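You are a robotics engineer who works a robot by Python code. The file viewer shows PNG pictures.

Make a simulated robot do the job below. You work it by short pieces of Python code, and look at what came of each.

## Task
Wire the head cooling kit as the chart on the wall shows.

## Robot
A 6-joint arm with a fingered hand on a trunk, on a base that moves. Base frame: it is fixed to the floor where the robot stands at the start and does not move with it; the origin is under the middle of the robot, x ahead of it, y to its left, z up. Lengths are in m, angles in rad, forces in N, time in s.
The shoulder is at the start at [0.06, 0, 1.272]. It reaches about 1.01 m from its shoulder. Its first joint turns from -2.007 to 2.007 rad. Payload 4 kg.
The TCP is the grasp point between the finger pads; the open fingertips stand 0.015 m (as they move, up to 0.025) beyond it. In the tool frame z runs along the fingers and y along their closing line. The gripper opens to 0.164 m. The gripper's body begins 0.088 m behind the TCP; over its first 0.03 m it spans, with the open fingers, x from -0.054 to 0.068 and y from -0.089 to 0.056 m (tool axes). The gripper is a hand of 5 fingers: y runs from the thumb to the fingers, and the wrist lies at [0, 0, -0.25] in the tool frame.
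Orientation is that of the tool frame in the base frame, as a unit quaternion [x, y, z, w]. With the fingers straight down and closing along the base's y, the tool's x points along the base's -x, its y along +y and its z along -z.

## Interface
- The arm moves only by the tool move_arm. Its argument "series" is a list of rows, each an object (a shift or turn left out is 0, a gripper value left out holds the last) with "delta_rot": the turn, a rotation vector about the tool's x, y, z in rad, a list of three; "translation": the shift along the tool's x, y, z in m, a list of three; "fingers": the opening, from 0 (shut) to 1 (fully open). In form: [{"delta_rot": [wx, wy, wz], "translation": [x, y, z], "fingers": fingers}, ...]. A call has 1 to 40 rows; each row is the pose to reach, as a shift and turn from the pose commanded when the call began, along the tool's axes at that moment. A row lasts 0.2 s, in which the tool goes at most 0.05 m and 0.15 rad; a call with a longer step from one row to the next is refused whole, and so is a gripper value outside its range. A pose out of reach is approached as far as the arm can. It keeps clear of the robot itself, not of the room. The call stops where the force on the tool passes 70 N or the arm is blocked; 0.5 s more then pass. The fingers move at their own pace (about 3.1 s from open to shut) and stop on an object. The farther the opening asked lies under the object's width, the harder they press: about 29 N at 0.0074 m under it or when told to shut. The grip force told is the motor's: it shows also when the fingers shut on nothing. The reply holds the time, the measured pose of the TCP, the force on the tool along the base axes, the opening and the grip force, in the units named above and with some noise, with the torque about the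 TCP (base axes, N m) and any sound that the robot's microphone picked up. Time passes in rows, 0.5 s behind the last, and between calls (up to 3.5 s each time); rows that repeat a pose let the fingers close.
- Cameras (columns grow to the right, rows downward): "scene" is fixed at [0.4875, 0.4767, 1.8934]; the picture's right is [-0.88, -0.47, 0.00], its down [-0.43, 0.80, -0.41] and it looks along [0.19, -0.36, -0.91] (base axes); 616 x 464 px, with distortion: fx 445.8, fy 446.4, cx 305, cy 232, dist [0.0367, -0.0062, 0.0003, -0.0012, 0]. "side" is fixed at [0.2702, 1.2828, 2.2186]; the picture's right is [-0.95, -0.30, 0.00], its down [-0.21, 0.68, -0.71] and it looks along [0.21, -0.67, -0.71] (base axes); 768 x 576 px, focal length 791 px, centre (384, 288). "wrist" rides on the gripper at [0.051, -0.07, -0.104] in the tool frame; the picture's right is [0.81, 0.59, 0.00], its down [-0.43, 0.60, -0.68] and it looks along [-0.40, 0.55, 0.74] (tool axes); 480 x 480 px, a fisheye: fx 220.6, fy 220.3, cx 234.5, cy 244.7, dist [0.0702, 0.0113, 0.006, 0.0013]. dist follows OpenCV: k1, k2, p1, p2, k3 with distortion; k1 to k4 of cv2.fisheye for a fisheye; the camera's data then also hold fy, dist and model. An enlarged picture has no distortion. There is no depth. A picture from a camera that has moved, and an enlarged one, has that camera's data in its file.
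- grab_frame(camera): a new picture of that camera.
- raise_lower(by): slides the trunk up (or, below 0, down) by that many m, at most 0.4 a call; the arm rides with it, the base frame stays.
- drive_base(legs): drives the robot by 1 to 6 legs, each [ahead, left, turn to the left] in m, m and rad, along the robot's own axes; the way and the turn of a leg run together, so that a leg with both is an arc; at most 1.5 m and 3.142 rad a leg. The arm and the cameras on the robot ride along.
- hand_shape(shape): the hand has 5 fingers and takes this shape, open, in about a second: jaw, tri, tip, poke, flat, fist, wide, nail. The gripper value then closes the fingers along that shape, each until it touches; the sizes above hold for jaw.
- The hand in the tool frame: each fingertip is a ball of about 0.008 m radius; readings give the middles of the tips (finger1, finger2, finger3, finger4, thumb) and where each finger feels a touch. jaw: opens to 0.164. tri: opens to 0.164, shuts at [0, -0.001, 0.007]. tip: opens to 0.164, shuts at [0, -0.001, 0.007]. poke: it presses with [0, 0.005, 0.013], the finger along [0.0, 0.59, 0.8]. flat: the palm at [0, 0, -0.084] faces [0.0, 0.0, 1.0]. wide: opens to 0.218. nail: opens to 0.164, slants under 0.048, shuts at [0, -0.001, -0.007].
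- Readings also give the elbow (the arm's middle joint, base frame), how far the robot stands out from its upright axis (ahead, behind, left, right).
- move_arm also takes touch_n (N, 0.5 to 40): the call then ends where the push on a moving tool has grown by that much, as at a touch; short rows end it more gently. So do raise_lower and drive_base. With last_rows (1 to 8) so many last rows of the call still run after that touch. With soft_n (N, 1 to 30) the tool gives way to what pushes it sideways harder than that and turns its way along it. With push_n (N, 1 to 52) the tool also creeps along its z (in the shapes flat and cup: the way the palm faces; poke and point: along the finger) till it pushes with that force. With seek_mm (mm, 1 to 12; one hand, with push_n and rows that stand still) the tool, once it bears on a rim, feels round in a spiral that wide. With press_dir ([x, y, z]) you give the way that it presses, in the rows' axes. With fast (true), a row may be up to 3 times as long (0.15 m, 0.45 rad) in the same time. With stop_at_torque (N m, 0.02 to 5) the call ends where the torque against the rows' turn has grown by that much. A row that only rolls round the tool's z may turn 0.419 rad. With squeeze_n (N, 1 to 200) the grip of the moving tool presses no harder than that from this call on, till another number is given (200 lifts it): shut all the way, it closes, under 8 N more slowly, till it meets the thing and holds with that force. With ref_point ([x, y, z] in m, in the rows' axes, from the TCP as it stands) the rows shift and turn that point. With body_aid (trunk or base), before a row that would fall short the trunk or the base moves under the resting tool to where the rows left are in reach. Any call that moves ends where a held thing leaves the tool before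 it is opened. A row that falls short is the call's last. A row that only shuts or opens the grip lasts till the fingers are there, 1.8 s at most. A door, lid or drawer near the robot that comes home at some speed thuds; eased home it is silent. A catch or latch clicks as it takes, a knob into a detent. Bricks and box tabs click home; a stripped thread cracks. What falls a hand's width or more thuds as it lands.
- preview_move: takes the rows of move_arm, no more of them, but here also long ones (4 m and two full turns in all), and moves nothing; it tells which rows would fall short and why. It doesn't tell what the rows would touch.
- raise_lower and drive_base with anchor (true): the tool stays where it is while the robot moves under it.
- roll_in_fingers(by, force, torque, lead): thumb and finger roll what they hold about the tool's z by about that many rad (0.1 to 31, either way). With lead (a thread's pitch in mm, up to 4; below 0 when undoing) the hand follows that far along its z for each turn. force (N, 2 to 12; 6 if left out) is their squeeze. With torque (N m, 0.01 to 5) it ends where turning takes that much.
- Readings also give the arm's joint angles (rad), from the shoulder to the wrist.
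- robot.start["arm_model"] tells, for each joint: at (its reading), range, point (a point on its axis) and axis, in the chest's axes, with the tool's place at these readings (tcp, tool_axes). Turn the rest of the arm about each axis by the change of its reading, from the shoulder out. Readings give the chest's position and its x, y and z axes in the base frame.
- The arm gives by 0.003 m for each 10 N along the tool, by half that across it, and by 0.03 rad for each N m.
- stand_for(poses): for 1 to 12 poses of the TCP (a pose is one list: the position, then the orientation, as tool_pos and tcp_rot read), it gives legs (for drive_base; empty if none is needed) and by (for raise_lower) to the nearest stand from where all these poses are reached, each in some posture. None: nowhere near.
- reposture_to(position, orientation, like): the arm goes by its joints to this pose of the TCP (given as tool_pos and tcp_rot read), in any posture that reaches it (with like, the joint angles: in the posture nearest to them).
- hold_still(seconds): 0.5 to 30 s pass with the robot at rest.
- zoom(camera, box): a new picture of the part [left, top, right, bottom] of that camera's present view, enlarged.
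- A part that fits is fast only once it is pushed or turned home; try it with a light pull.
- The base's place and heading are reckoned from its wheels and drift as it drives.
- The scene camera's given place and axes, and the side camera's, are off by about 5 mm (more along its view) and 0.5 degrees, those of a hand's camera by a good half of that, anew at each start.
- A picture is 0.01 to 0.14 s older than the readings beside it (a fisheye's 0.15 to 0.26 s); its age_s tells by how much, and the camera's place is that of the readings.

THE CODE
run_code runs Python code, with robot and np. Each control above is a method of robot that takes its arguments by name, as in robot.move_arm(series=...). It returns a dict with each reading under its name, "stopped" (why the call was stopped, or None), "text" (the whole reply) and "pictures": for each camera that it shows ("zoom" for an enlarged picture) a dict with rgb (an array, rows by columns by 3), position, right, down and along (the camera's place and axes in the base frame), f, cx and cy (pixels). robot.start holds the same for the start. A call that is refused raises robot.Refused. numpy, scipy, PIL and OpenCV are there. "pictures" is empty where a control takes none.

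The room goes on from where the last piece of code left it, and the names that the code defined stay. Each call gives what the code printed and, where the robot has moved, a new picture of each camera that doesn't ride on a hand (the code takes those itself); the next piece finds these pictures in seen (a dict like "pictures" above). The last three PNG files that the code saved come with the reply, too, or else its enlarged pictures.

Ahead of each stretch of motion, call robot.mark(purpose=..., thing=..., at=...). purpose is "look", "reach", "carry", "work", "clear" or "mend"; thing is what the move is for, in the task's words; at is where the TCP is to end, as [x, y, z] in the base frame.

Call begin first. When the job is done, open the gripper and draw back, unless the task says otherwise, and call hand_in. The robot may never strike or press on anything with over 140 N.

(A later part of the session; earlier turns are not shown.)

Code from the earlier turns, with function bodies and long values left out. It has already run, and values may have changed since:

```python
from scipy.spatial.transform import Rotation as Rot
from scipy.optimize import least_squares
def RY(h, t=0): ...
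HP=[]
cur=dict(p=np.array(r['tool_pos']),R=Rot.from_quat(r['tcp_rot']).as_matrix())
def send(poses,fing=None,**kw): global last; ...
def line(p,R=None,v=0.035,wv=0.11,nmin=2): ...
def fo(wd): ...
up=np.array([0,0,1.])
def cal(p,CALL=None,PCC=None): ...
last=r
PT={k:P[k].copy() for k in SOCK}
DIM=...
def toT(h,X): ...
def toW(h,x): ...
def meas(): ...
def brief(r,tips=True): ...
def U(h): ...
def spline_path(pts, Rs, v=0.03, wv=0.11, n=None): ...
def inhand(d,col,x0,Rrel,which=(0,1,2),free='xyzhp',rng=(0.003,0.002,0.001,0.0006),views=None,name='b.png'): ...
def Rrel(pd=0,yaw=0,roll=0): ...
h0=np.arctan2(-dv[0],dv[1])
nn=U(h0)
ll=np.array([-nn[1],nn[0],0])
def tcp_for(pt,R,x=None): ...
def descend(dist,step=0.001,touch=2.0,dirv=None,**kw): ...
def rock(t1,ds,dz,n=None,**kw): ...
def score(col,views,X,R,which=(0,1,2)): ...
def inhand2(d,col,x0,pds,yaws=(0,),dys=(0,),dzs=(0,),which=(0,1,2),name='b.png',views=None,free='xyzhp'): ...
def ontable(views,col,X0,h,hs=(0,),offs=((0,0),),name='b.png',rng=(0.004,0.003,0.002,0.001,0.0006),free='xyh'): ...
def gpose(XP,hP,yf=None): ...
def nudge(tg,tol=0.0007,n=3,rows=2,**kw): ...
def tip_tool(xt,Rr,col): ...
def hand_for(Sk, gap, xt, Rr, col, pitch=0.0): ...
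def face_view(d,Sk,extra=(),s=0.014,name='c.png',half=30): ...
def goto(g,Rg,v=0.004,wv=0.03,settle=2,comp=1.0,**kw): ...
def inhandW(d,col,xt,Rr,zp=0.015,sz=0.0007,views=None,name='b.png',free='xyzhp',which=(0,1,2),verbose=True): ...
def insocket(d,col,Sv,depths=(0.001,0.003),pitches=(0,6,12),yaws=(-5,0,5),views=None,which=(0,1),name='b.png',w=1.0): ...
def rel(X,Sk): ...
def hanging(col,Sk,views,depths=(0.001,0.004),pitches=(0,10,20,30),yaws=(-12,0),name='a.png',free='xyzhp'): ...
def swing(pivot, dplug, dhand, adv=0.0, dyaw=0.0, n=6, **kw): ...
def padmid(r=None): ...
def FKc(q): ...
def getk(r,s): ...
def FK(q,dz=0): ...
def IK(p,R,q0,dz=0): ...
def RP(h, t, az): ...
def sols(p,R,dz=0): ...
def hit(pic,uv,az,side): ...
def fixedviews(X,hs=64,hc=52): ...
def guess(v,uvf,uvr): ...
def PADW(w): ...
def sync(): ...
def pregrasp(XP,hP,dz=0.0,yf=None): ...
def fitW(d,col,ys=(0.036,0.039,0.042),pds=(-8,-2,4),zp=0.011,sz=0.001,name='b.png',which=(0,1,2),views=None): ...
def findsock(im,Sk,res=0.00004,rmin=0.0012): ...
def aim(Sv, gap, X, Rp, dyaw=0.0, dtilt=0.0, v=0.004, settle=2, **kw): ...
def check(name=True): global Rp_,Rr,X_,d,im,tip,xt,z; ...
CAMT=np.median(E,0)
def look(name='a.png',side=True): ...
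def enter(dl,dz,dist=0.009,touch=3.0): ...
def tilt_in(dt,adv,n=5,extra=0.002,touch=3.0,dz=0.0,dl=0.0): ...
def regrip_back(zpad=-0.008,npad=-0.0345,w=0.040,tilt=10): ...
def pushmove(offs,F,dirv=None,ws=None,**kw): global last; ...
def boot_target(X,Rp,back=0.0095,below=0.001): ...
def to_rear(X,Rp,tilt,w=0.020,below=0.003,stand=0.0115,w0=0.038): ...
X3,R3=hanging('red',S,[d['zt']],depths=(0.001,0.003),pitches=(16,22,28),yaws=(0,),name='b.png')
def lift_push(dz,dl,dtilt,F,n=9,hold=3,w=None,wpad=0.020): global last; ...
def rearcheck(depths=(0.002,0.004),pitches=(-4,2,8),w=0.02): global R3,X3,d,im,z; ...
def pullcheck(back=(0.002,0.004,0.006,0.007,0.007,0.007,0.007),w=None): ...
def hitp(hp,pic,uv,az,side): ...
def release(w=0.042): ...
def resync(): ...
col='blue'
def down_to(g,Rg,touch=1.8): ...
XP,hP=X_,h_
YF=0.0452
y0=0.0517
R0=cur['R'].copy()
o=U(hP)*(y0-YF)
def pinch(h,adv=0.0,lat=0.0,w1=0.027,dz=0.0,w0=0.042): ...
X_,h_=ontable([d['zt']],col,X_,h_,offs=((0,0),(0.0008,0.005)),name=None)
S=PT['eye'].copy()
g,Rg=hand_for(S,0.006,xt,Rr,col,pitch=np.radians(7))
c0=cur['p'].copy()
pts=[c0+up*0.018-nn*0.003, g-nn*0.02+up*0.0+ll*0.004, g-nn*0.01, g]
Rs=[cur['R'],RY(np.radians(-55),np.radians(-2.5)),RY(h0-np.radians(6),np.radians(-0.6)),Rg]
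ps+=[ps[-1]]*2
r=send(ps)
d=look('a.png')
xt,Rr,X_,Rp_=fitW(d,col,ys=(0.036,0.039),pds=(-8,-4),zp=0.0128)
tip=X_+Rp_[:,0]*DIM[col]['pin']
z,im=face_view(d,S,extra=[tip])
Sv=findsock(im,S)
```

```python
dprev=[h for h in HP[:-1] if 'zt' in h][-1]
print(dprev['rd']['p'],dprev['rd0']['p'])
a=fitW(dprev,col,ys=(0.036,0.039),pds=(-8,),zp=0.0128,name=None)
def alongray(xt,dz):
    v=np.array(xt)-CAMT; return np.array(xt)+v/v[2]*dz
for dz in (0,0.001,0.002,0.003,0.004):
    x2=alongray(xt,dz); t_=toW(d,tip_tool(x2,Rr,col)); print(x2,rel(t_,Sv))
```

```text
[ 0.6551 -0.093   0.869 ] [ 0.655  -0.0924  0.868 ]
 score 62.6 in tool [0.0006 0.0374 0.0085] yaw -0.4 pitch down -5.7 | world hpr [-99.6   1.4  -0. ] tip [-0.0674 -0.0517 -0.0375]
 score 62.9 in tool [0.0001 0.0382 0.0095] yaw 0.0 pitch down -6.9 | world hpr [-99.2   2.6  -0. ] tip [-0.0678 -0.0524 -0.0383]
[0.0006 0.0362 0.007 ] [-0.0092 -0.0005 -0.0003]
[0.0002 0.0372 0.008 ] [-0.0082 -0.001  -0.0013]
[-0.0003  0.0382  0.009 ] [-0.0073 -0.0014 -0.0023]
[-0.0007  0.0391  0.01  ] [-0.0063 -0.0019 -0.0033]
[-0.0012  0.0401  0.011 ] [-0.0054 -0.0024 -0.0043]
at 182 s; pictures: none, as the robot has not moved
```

```python
def aim(Sv,gap,dyaw=0.0,dtilt=0.0,v=0.004,settle=2,**kw):
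    p,R=d['rd']['p'],d['rd']['R']; tip=p+R@tip_tool(xt,Rr,col)
    Q=Rot.from_rotvec(up*dyaw).as_matrix()@Rot.from_rotvec(-ll*dtilt).as_matrix()
    dp=Sv-nn*gap+Q@(p-tip)-p; print('shift',rel(dp,0*dp))
    ps=line(cur['p']+dp,Q@cur['R'],v=v,wv=0.03); ps+=[ps[-1]]*settle
    return send(ps,**kw)
def check(which=(0,1,2),sz=0.00008):
    global d,xt,Rr,X_,Rp_,z,im,tip
    d=look('a.png')
    xt,Rr,X_,Rp_=inhandW(d,col,xt,Rr,zp=xt[2]+(0.018-xt[1])*Rr[2,0]/Rr[1,0],sz=sz,which=which)
    tip=X_+Rp_[:,0]*DIM[col]['pin']; print('tip',rel(tip,S),'camera-readings',rel(d['rd']['p'],d['rd0']['p']))
    z,im=face_view(d,S,extra=[tip])
xt=alongray(xt,0.0017)
robot.mark(purpose='carry',thing='blue plug to the EYE LIGHTS socket',at=[float(v) for v in meas()[0]+nn*0.005])
r=aim(Sv,0.0025); brief(r)
check()
```

```text
shift [0.0051 0.0013 0.002 ]
t 182.5 stop None p [0.6701, -0.0943, 0.9038] h -10.55 tilt -0.82 roll 0.09 F [0.0, 0.9, -0.3] T [0.03, 0.0, 0.0] w 0.0272 ff 0.0
  tips [[0.0198, -0.0076, 0.0065], [0.0123, 0.0167, 0.0069], [-0.013, 0.0182, 0.0063], [-0.0197, -0.0066, 0.0064], [0.0001, -0.0214, 0.0074]]
   mean force: [0.03, -0.13, -0.12]
   touch: [-, [0.0069, 0.0182, 0.0071], [-0.0073, 0.0167, 0.007], -, -]
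 in tool [0.0007 0.0372 0.008 ] yaw 1.9 pitch down -7.9 | world hpr [-8.7  7.1 -0.1] score 54.5
tip [-0.0027  0.003   0.0007] camera-readings [ 0.0001  0.0017 -0.0007]
at 183 s; pictures: scene, side, a.png, b.png, c.png
```

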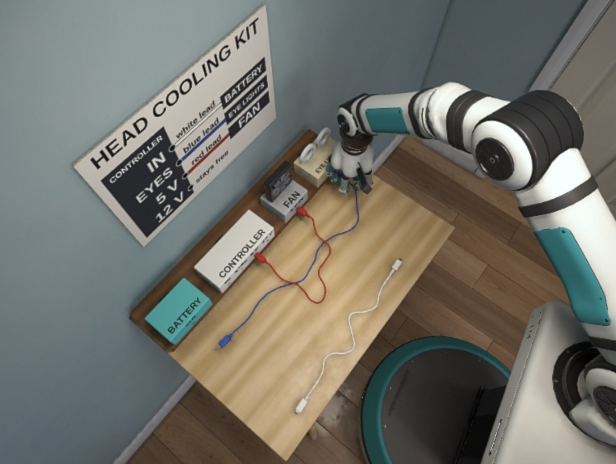

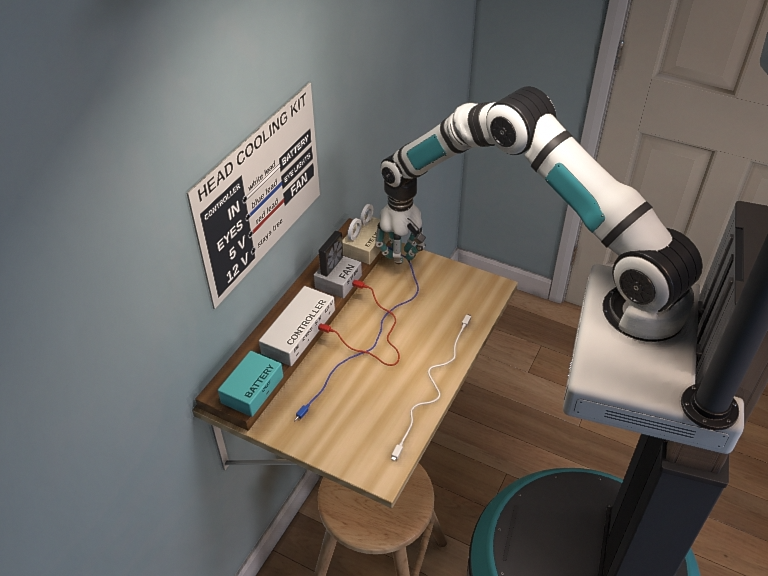

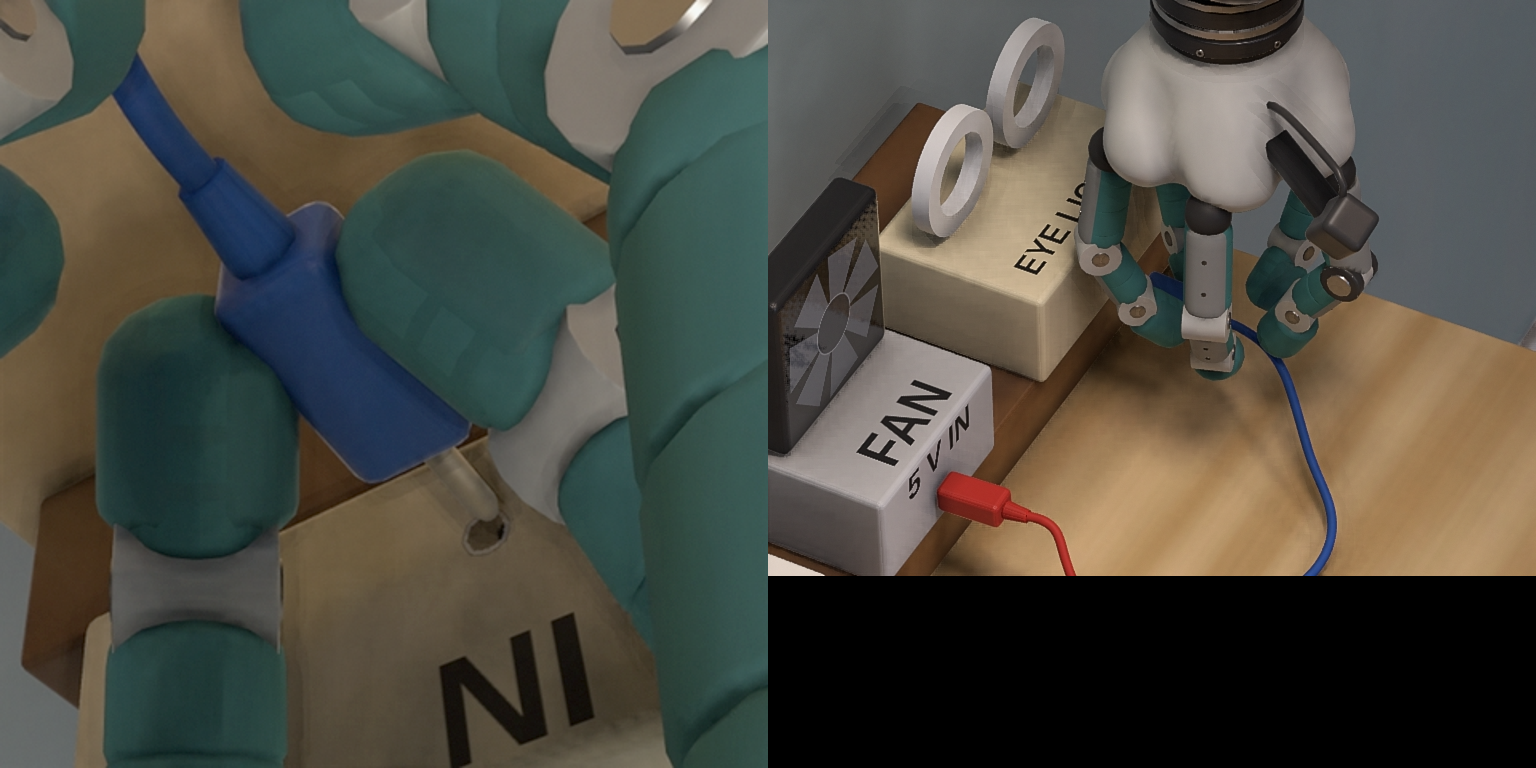

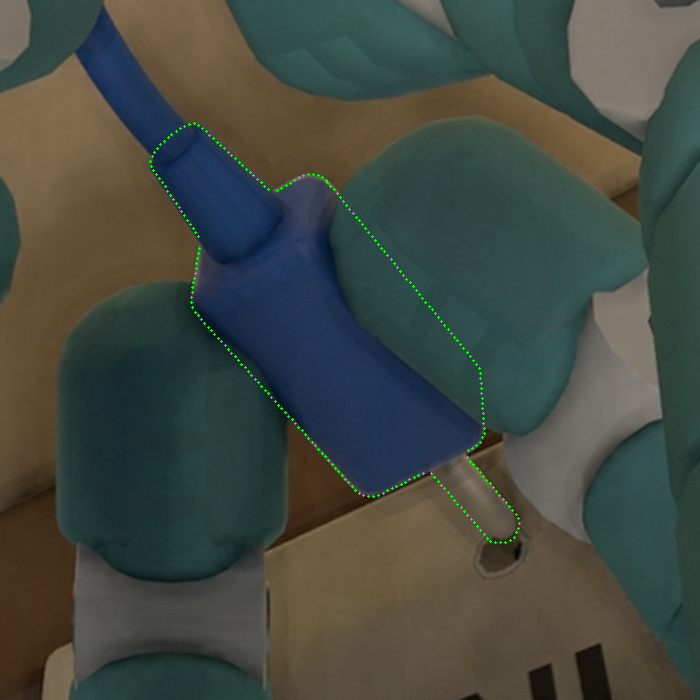

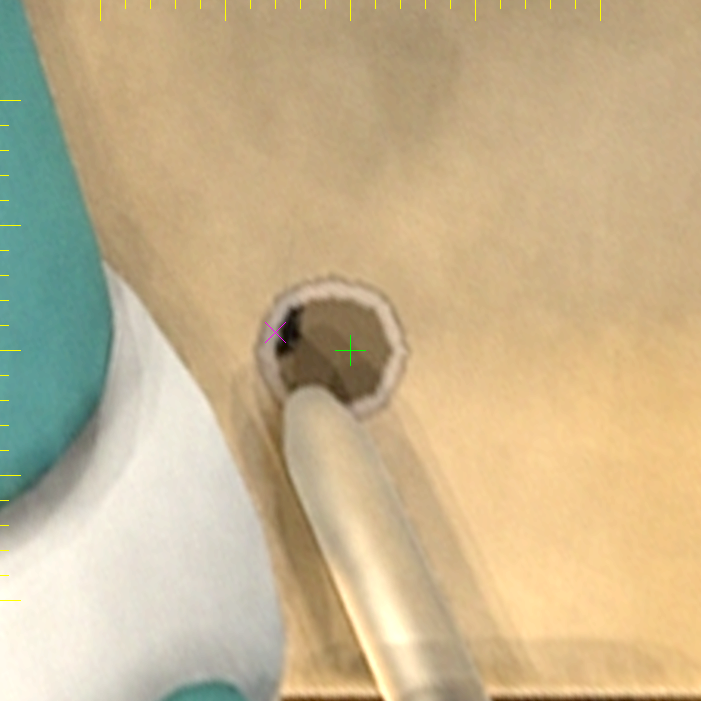

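```python
robot.mark(purpose='work',thing='blue plug into the EYE LIGHTS socket',at=[float(v) for v in meas()[0]+nn*0.008])
r=enter(-0.0019,-0.0002,dist=0.013,touch=2.8); brief(r)
check()
```

```text
advanced [ 0.0067 -0.0012  0.0004]
t 185.2 stop stopped in row 11: the force on the tool changed by as much as was asked; the commanded pose now lies on the row's line, as far along as the tool got p [0.6765, -0.0967, 0.9042] h -10.55 tilt -0.82 roll 0.09 F [-2.2, 0.5, -0.7] T [0.0, 0.05, -0.01] w 0.0276 ff 0.1
  tips [[0.0198, -0.0076, 0.0065], [0.013, 0.0163, 0.0055], [-0.0134, 0.0168, 0.0062], [-0.0197, -0.0066, 0.0064], [0.0001, -0.0214, 0.0074]]
   touch: [-, [0.0067, 0.0171, 0.0059], [-0.0073, 0.0167, 0.0053], -, -]
   stopped in row 11: the force on the tool changed by as much as was asked; the commanded pose now lies on the row's line, as far along as the tool got
 in tool [0.0011 0.036  0.0079] yaw 2.7 pitch down -8.8 | world hpr [-7.7  8.  -0.3] score 53.1
tip [0.0029 0.0009 0.0021] camera-readings [ 0.0002  0.0002 -0.0001]
at 185 s; pictures: scene, side, a.png, b.png, c.png
```

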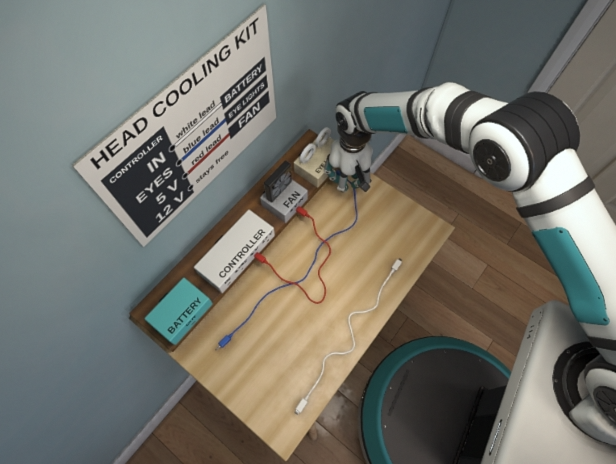

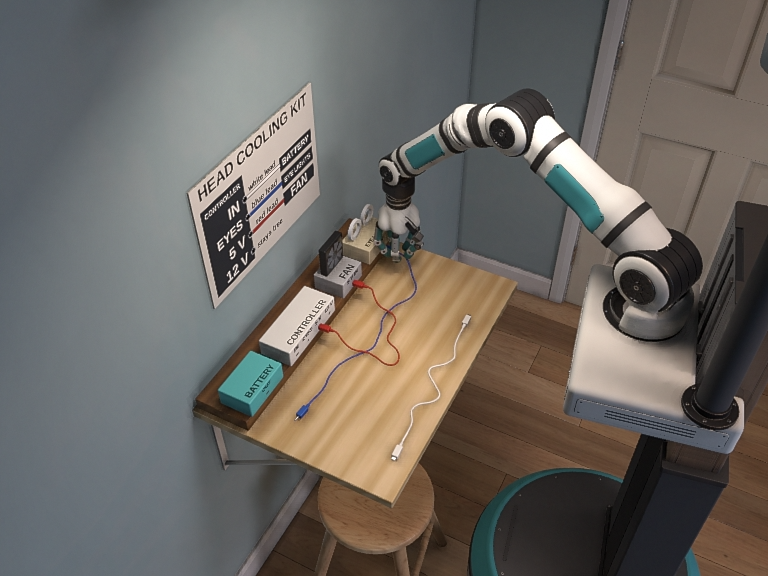

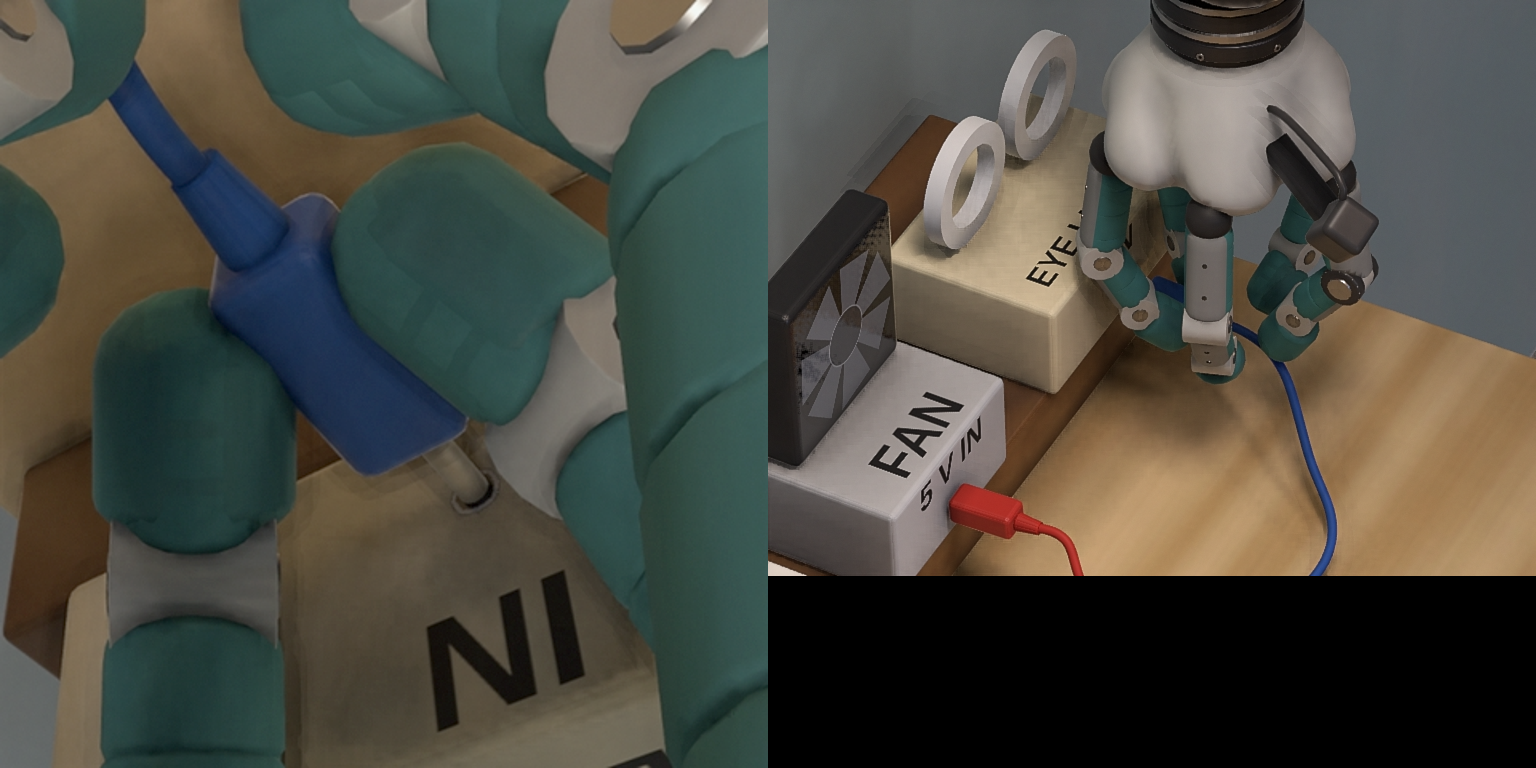

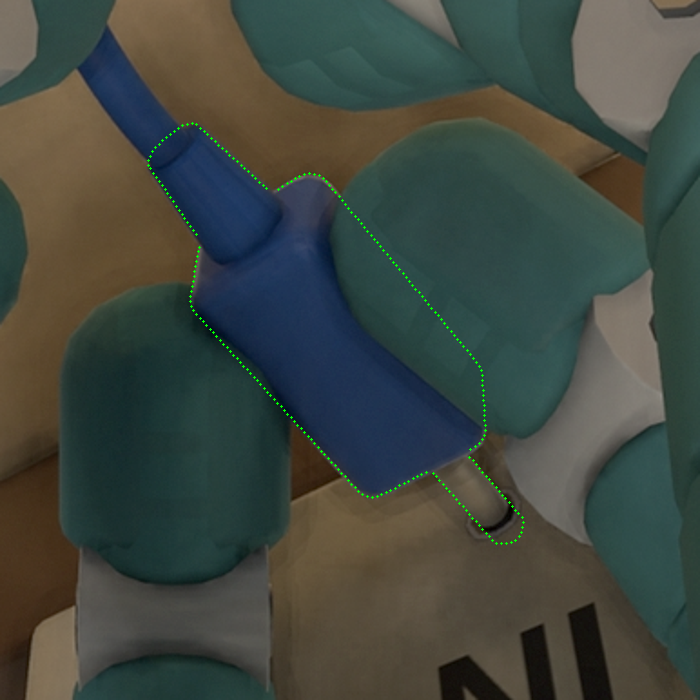

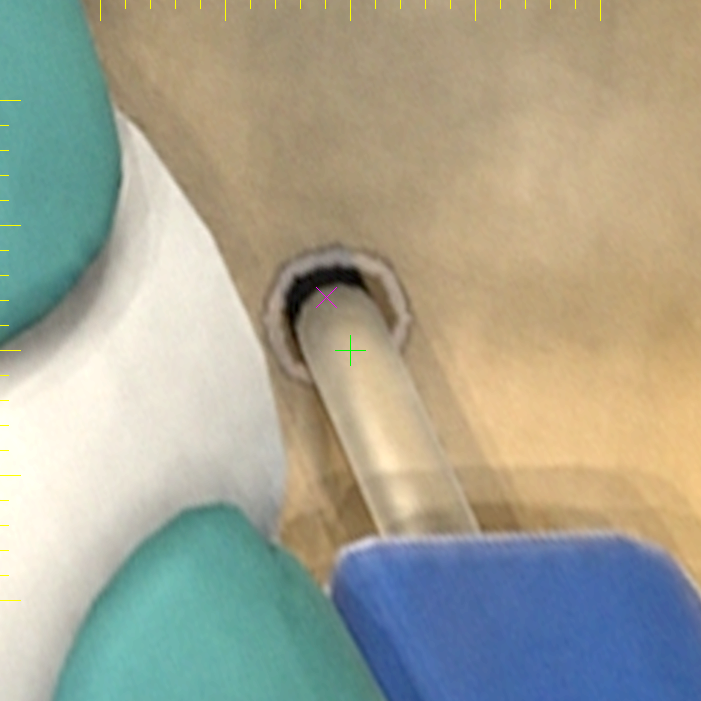

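```python
r=tilt_in(np.radians(3),0.002,n=3,extra=0.005,touch=2.0,dz=0.0005); brief(r)
check()
```

```text
moved [-0.      0.0008 -0.0035]
t 186.6 stop stopped in row 4: the force on the tool changed by as much as was asked; the commanded pose now lies on the row's line, as far along as the tool got p [0.6766, -0.0959, 0.9007] h -10.55 tilt 1.95 roll 0.02 F [-2.7, 1.0, -0.9] T [0.02, -0.01, 0.0] w 0.0276 ff 0.0
  tips [[0.0198, -0.0076, 0.0065], [0.013, 0.0173, 0.007], [-0.0127, 0.0168, 0.0073], [-0.0197, -0.0066, 0.0064], [0.0001, -0.0214, 0.0074]]
   touch: [-, [0.007, 0.018, 0.0063], [-0.0069, 0.0175, 0.0066], -, -]
   stopped in row 4: the force on the tool changed by as much as was asked; the commanded pose now lies on the row's line, as far along as the tool got
 in tool [0.001  0.0363 0.0078] yaw 2.9 pitch down -8.9 | world hpr [-7.6 10.9 -0.4] score 53.1
tip [0.0035 0.0005 0.0018] camera-readings [ 0.0003 -0.0009  0.0006]
at 187 s; pictures: scene, side, a.png, b.png, c.png
```

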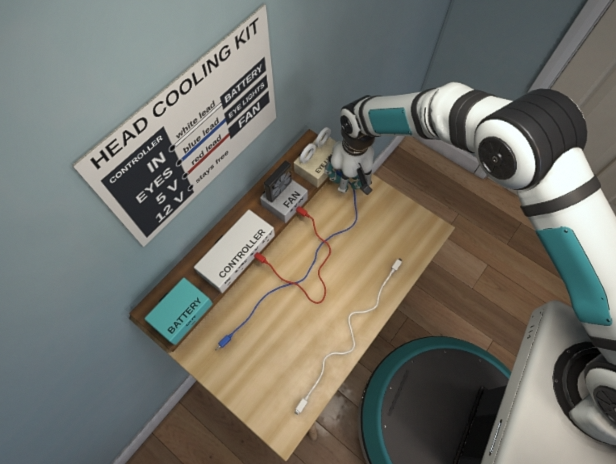

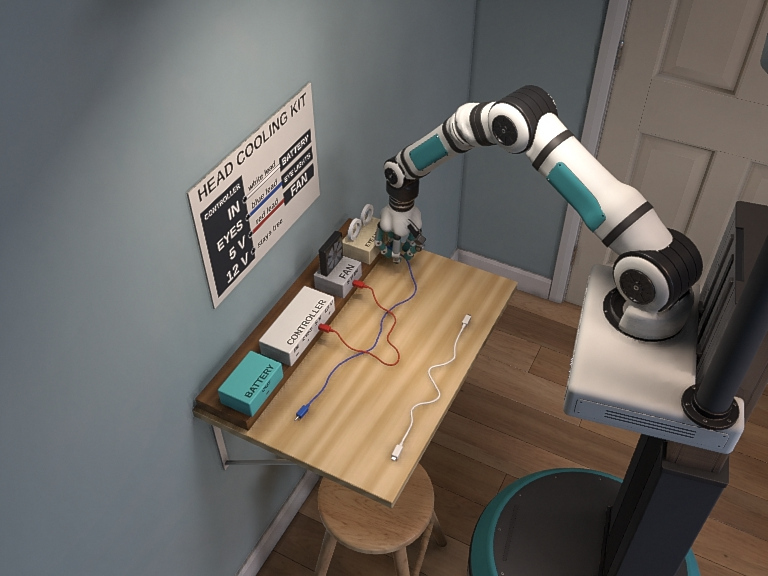

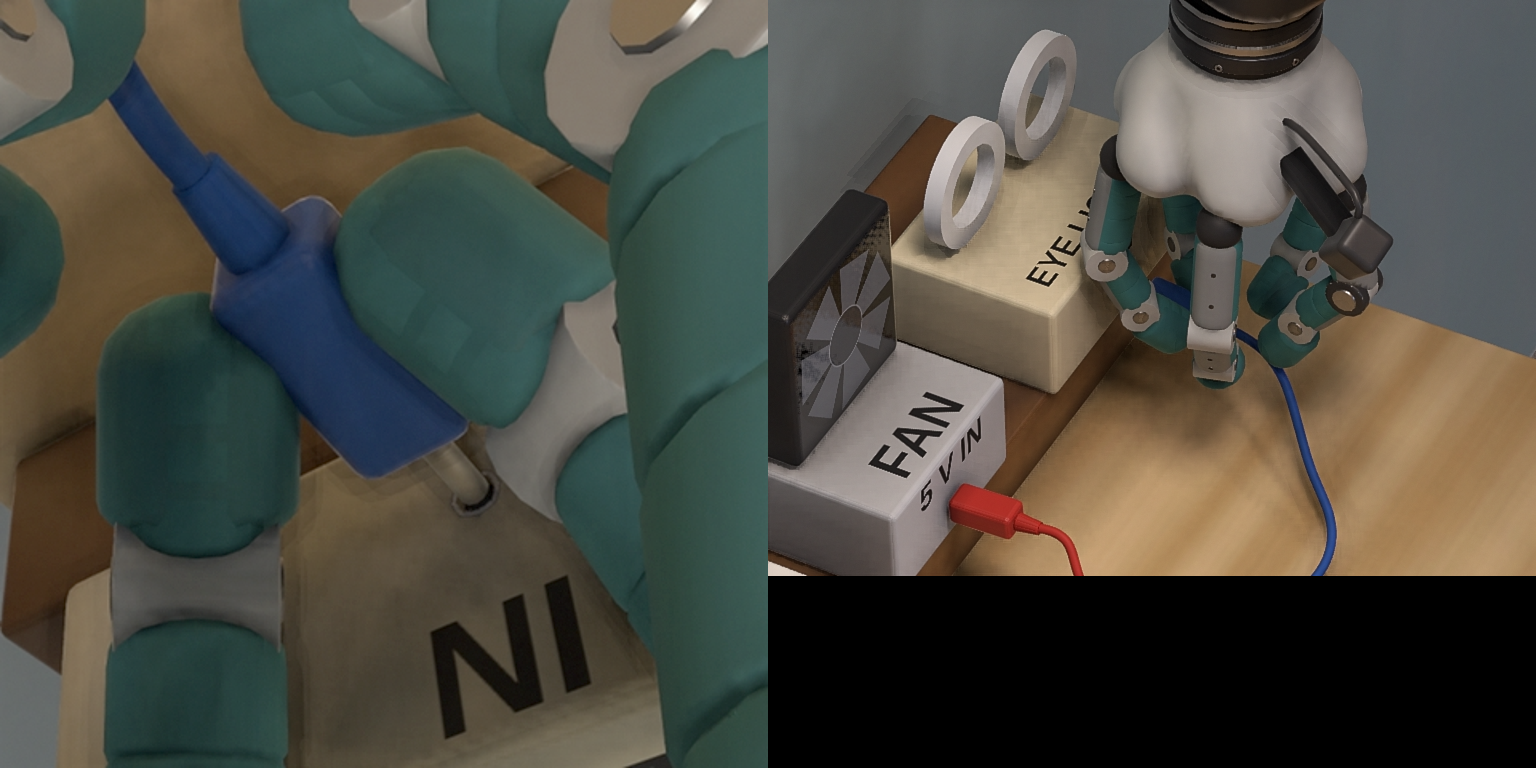

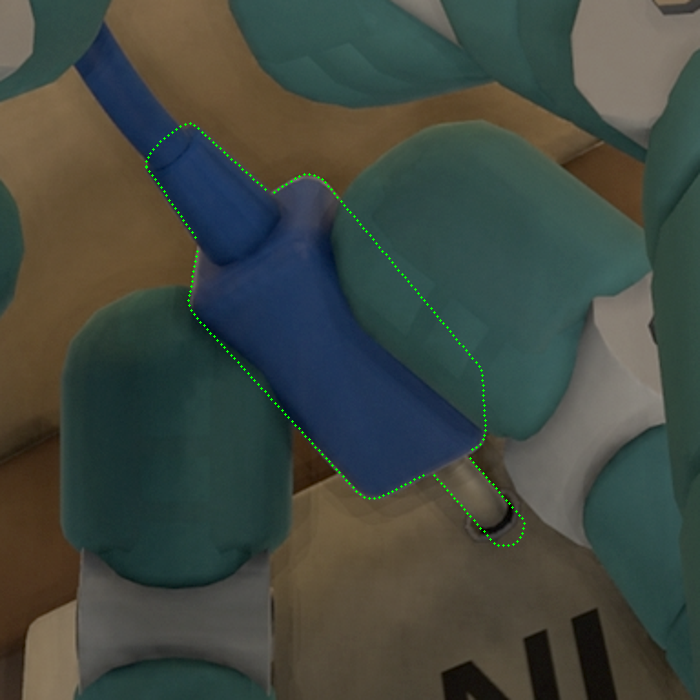

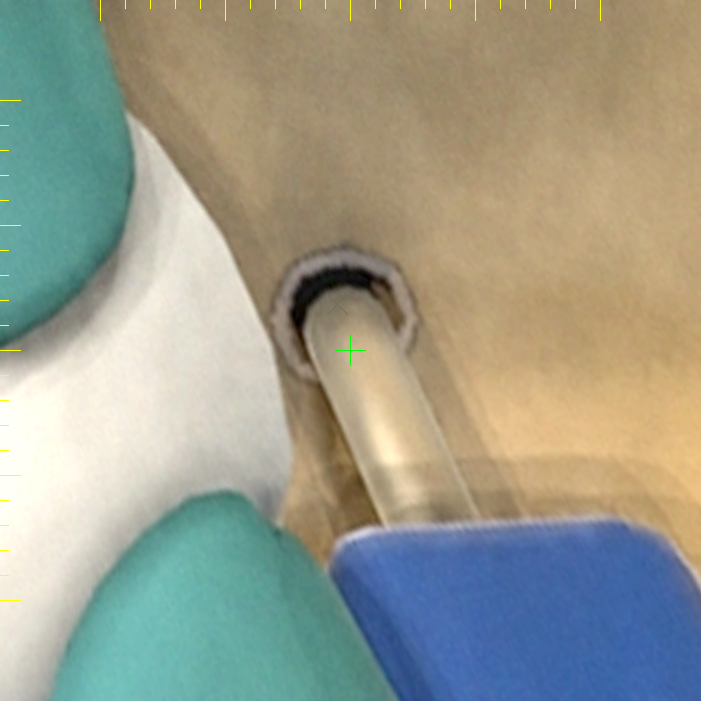

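```python
def regrip_back(zpad=-0.008,npad=-0.040,w=0.039,tilt=1.0):
    c0=cur['p'].copy(); R0=cur['R'].copy(); p,R=d['rd']['p'],d['rd']['R']
    Rg=RY(h0,np.radians(tilt)); lcur=(p+R@(xt-Rr[:,0]*0.027)-S)@ll; lt=(p+R@tip_tool(xt,Rr,col)-S)@ll
    zt_=(p+R@tip_tool(xt,Rr,col)-S)[2]
    g=c0+(S+nn*npad+up*(zpad+zt_)+ll*(lcur+lt)/2-Rg@PADW(w)-p)
    ps=[(c0-nn*0.001,R0),(c0-nn*0.004,R0),(c0-nn*0.0075,R0)]
    a=ps[-1][0]; rv=Rot.from_matrix(Rg@R.T).as_rotvec()
    for s in (0.5,0.9,1,1): ps.append((a+(g-a)*s,Rot.from_rotvec(rv*s).as_matrix()@R0))
    print('shift',rel(g,c0))
    return send(ps,fing=[fo(x) for x in [0.0335,w]+[w]*5])
robot.mark(purpose='reach',thing='rear face of the blue plug in the EYE LIGHTS socket',at=[float(v) for v in meas()[0]-nn*0.015-up*0.007])
r=regrip_back(zpad=-0.009,npad=-0.040); brief(r)
rearcheck(depths=(0.002,0.004),pitches=(10,16,22),w=0.039)
```

```text
shift [-0.0155  0.0005 -0.0063]
t 188.4 stop None p [0.662, -0.0941, 0.8965] h -10.46 tilt 1.45 roll 0.13 F [-0.3, 1.1, -0.3] T [-0.01, 0.0, 0.0] w 0.0385 ff 0.1
  tips [[0.0253, -0.0077, 0.0059], [0.0148, 0.0222, 0.0063], [-0.0146, 0.0234, 0.0058], [-0.0266, -0.0089, 0.0058], [0.0, -0.0258, 0.0071]]
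score [np.float64(46.3), np.float64(46.2), np.float64(46.2)] yaw,pitch,roll [-0.5  9.9  0.1] face [-0.014  -0.      0.0012] tip [-0.0002 -0.0002  0.0036] rear [-0.0408  0.0002 -0.0034]
pad by readings [-0.0389 -0.0008 -0.0045] by camera [-0.0413 -0.0013 -0.0043]
at 189 s; pictures: scene, side, a.png, b.png, c.png
```

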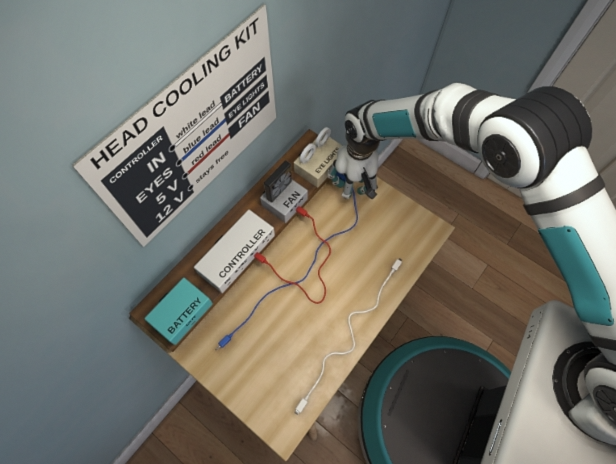

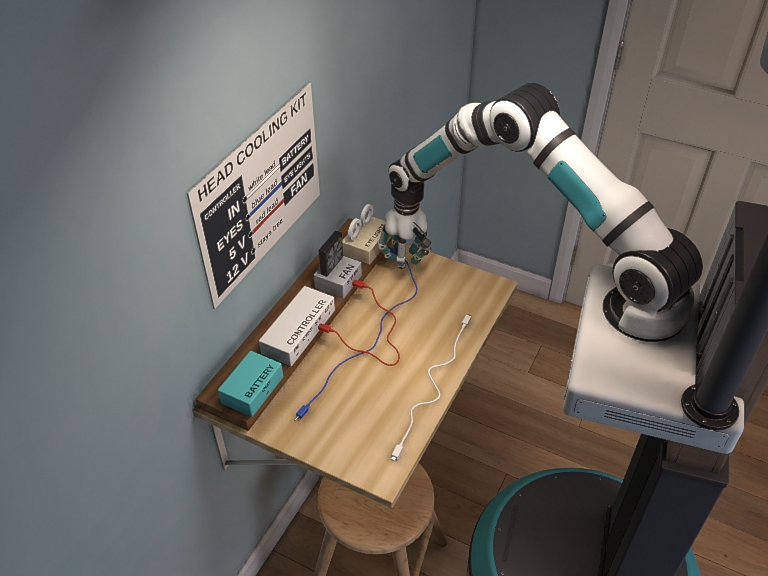

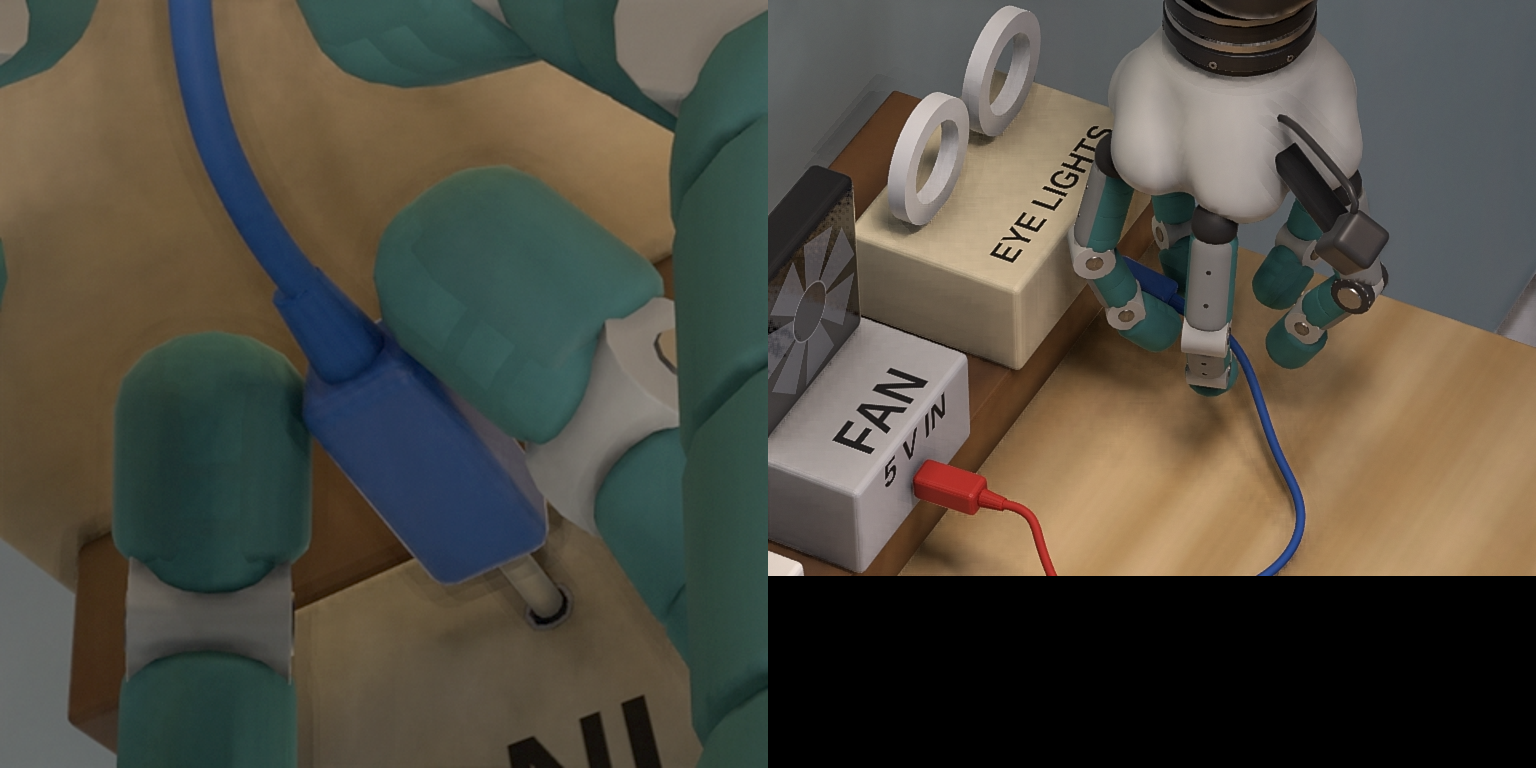

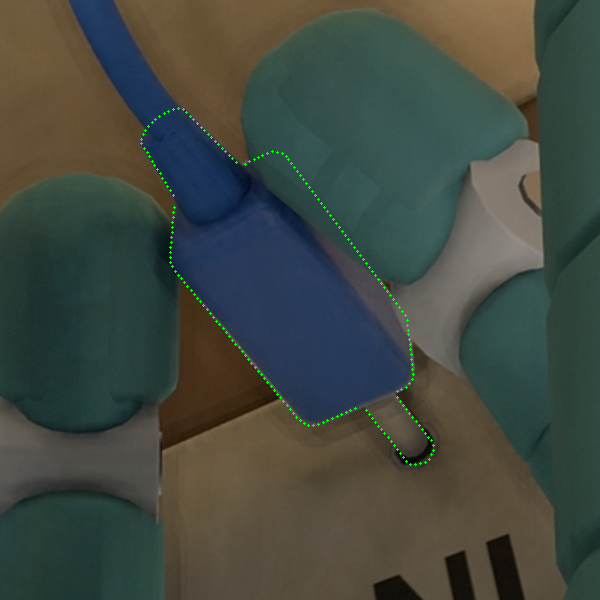

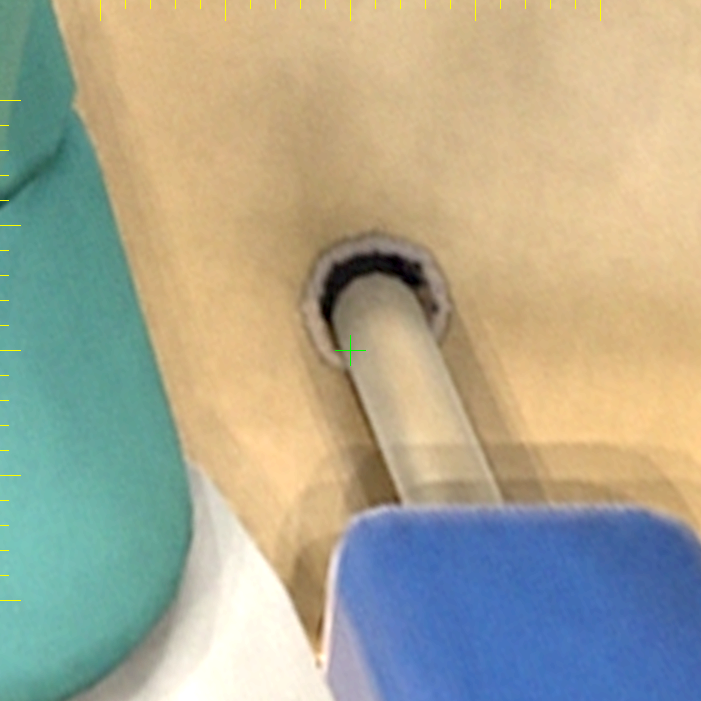

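```python
def thru(X,Rp,Sv):
    # slide the fit along the camera's ray until the pin's axis passes through the socket as seen
    c=cal(d['zt'])['position']; v=X-c; v/=np.linalg.norm(v); ax=Rp[:,0]
    def miss(t):
        Y=X+v*t[0]; q=Y+ax*(((Sv-Y)@nn)/(ax@nn)); return [(q-Sv)@ll,(q-Sv)[2]]
    t=least_squares(miss,[0.0]).x[0]; Y=X+v*t
    print('slid',round(t,4),'tip',rel(Y+ax*DIM[col]['pin'],Sv),'rear',rel(Y-ax*DIM[col]['L'],Sv),'pads',rel(d['rd']['p']+d['rd']['R']@PADW(last['width']),Sv)); return Y
def px2S(u,v): return S-ll*(u-350)*0.00004-up*(v-350)*0.00004
Sv=px2S(378,308); X3=thru(X3,R3,Sv-up*0.0003)
r=to_rear(X3,R3,2.0,w=0.0165,below=0.002,stand=0.0115,w0=0.039); brief(r)
rearcheck(depths=(0.002,0.004),pitches=(4,10,16),w=0.0165)
```

```text
slid 0.0031 tip [ 0.002  -0.      0.0003] rear [-0.0386  0.0004 -0.0067] pads [-0.0415 -0.0001 -0.0056]
shift [ 0.0003  0.0007 -0.003 ]
moved [ 0.0046  0.0014 -0.0041]
t 191.7 stop stopped in row 13: the force on the tool changed by as much as was asked; the commanded pose now lies on the row's line, as far along as the tool got p [0.6668, -0.0935, 0.8924] h -9.98 tilt 1.95 roll 0.01 F [-0.8, 0.9, 0.0] T [-0.03, 0.0, 0.01] w 0.0143 ff 3.1
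  tips [[0.0114, -0.005, 0.0047], [0.0098, 0.0094, 0.0057], [-0.0094, 0.0087, 0.0057], [-0.011, -0.0045, 0.005], [-0.0004, -0.0142, 0.0066]]
   touch: [-, [0.0055, 0.009, 0.0054], [-0.0067, 0.0097, 0.0044], -, -]
   stopped in row 13: the force on the tool changed by as much as was asked; the commanded pose now lies on the row's line, as far along as the tool got
score [np.float64(30.6), np.float64(30.5), np.float64(30.3)] yaw,pitch,roll [-2.6 10.1  0.6] face [-0.0044 -0.0041 -0.0094] tip [ 0.0094 -0.0047 -0.0069] rear [-0.0311 -0.0028 -0.0142]
pad by readings [-0.048   0.0008 -0.0085] by camera [-0.0438  0.0004 -0.0099]
at 192 s; pictures: scene, side, a.png, b.png, c.png
```

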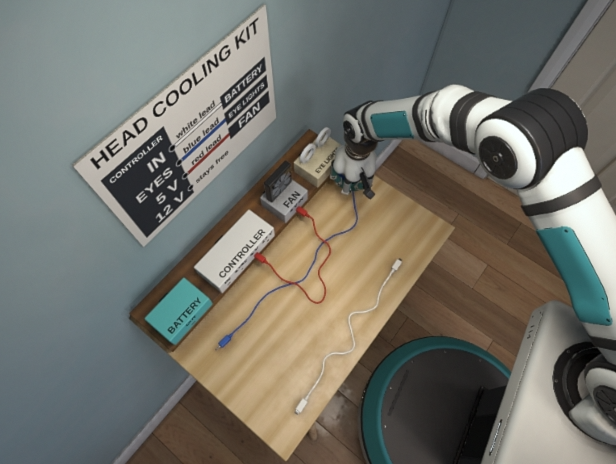

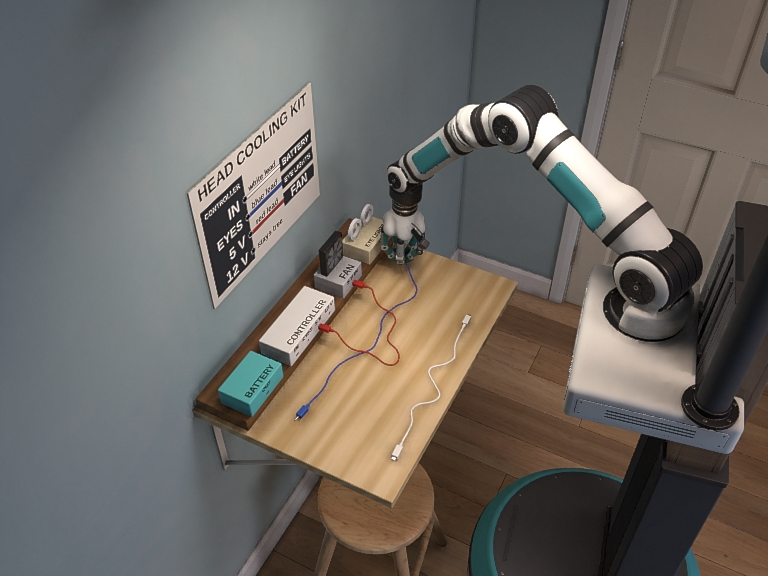

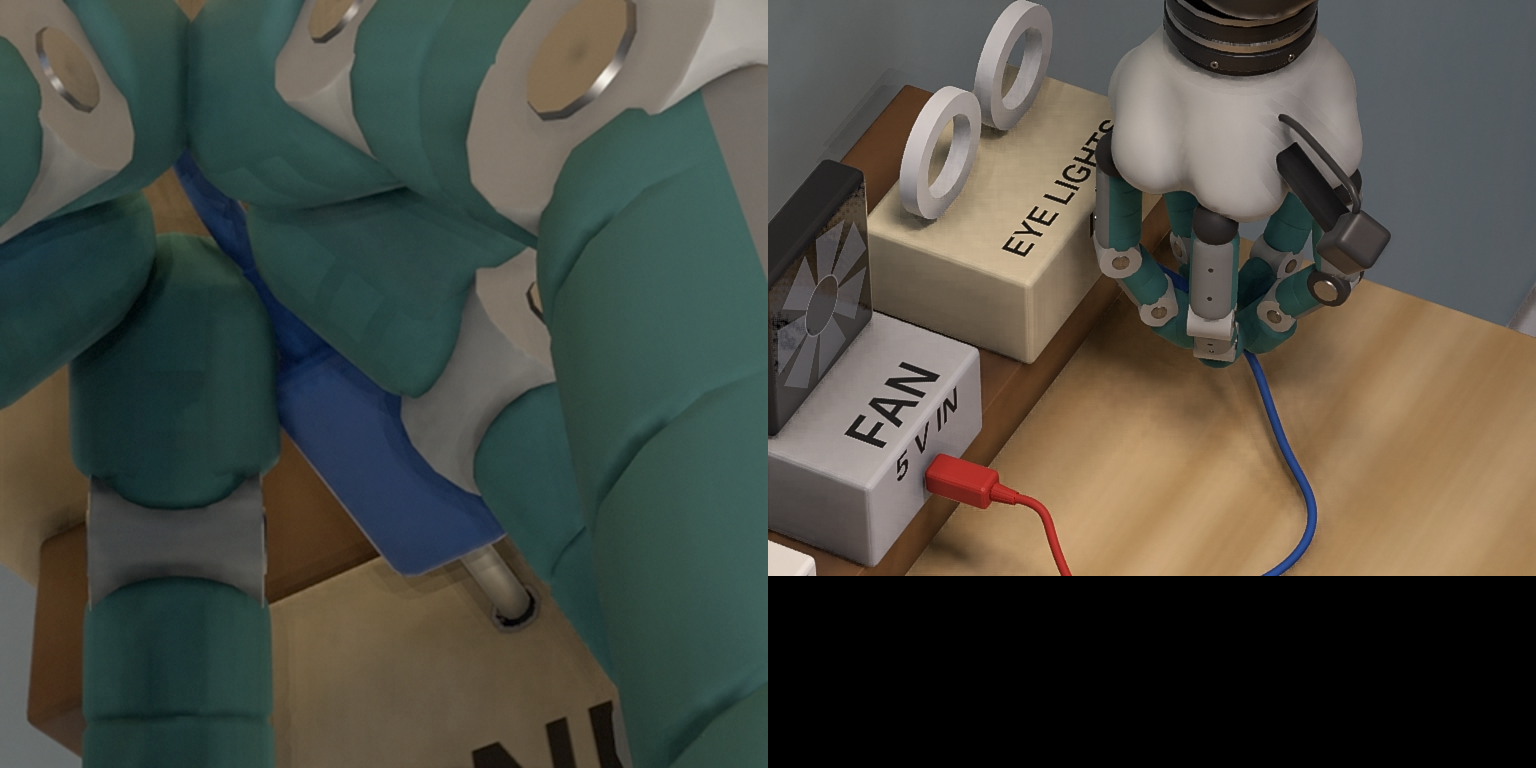

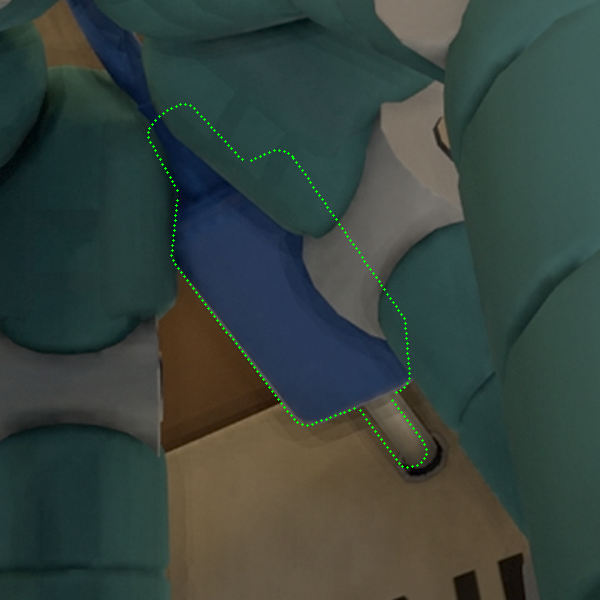

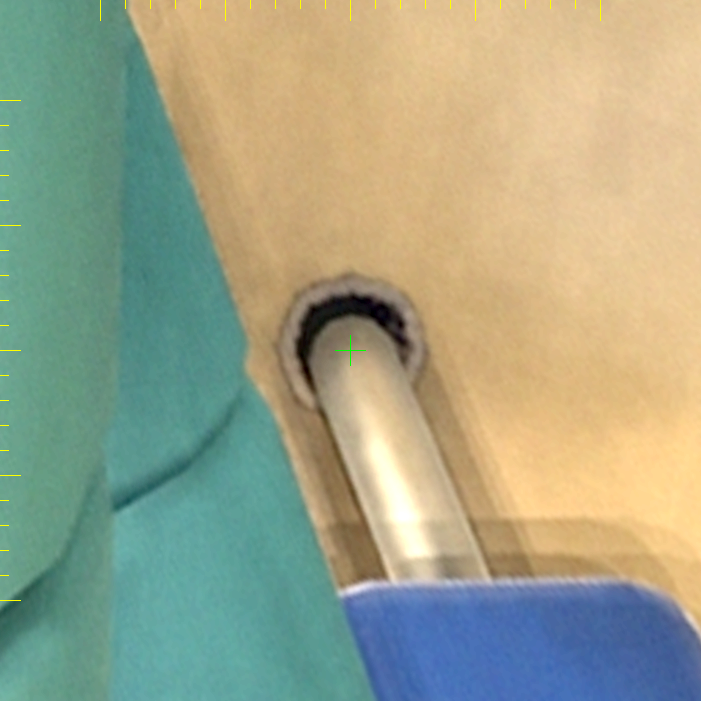

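```python
def sockfit(Sv,depths=(0.002,0.005),pitches=(0,8,16),which=(0,1,2)):
    X,Rp=insocket(d,col,Sv,depths=depths,pitches=pitches,yaws=(0,),which=which,w=2.0)
    ax=Rp[:,0]; t=np.array(last['fingertips']); pad=d['rd']['p']+d['rd']['R']@((t[1]+t[2])/2)
    print('tip',rel(X+ax*DIM[col]['pin'],Sv),'rear',rel(X-ax*DIM[col]['L'],Sv),'pads',rel(pad,Sv)); return X,Rp
Sv=px2S(353,349); X3,R3=sockfit(Sv-up*0.0003)
```

```text
score 37.3 gap to face 0.0113 l,z -0.0 -0.003 yaw 0.6 pitch 14.9 in tool [-0.0007  0.0459  0.0015]
 score 37.4 gap to face 0.0113 l,z -0.0001 -0.003 yaw 0.6 pitch 15.0 in tool [-0.0007  0.0459  0.0015]
 score 37.4 gap to face 0.0113 l,z -0.0 -0.003 yaw 0.5 pitch 14.9 in tool [-0.0007  0.0459  0.0015]
tip [0.0022 0.0001 0.0006] rear [-0.0376 -0.0003 -0.01  ] pads [-0.048   0.0007 -0.0085]
at 192 s; pictures: b.png
```

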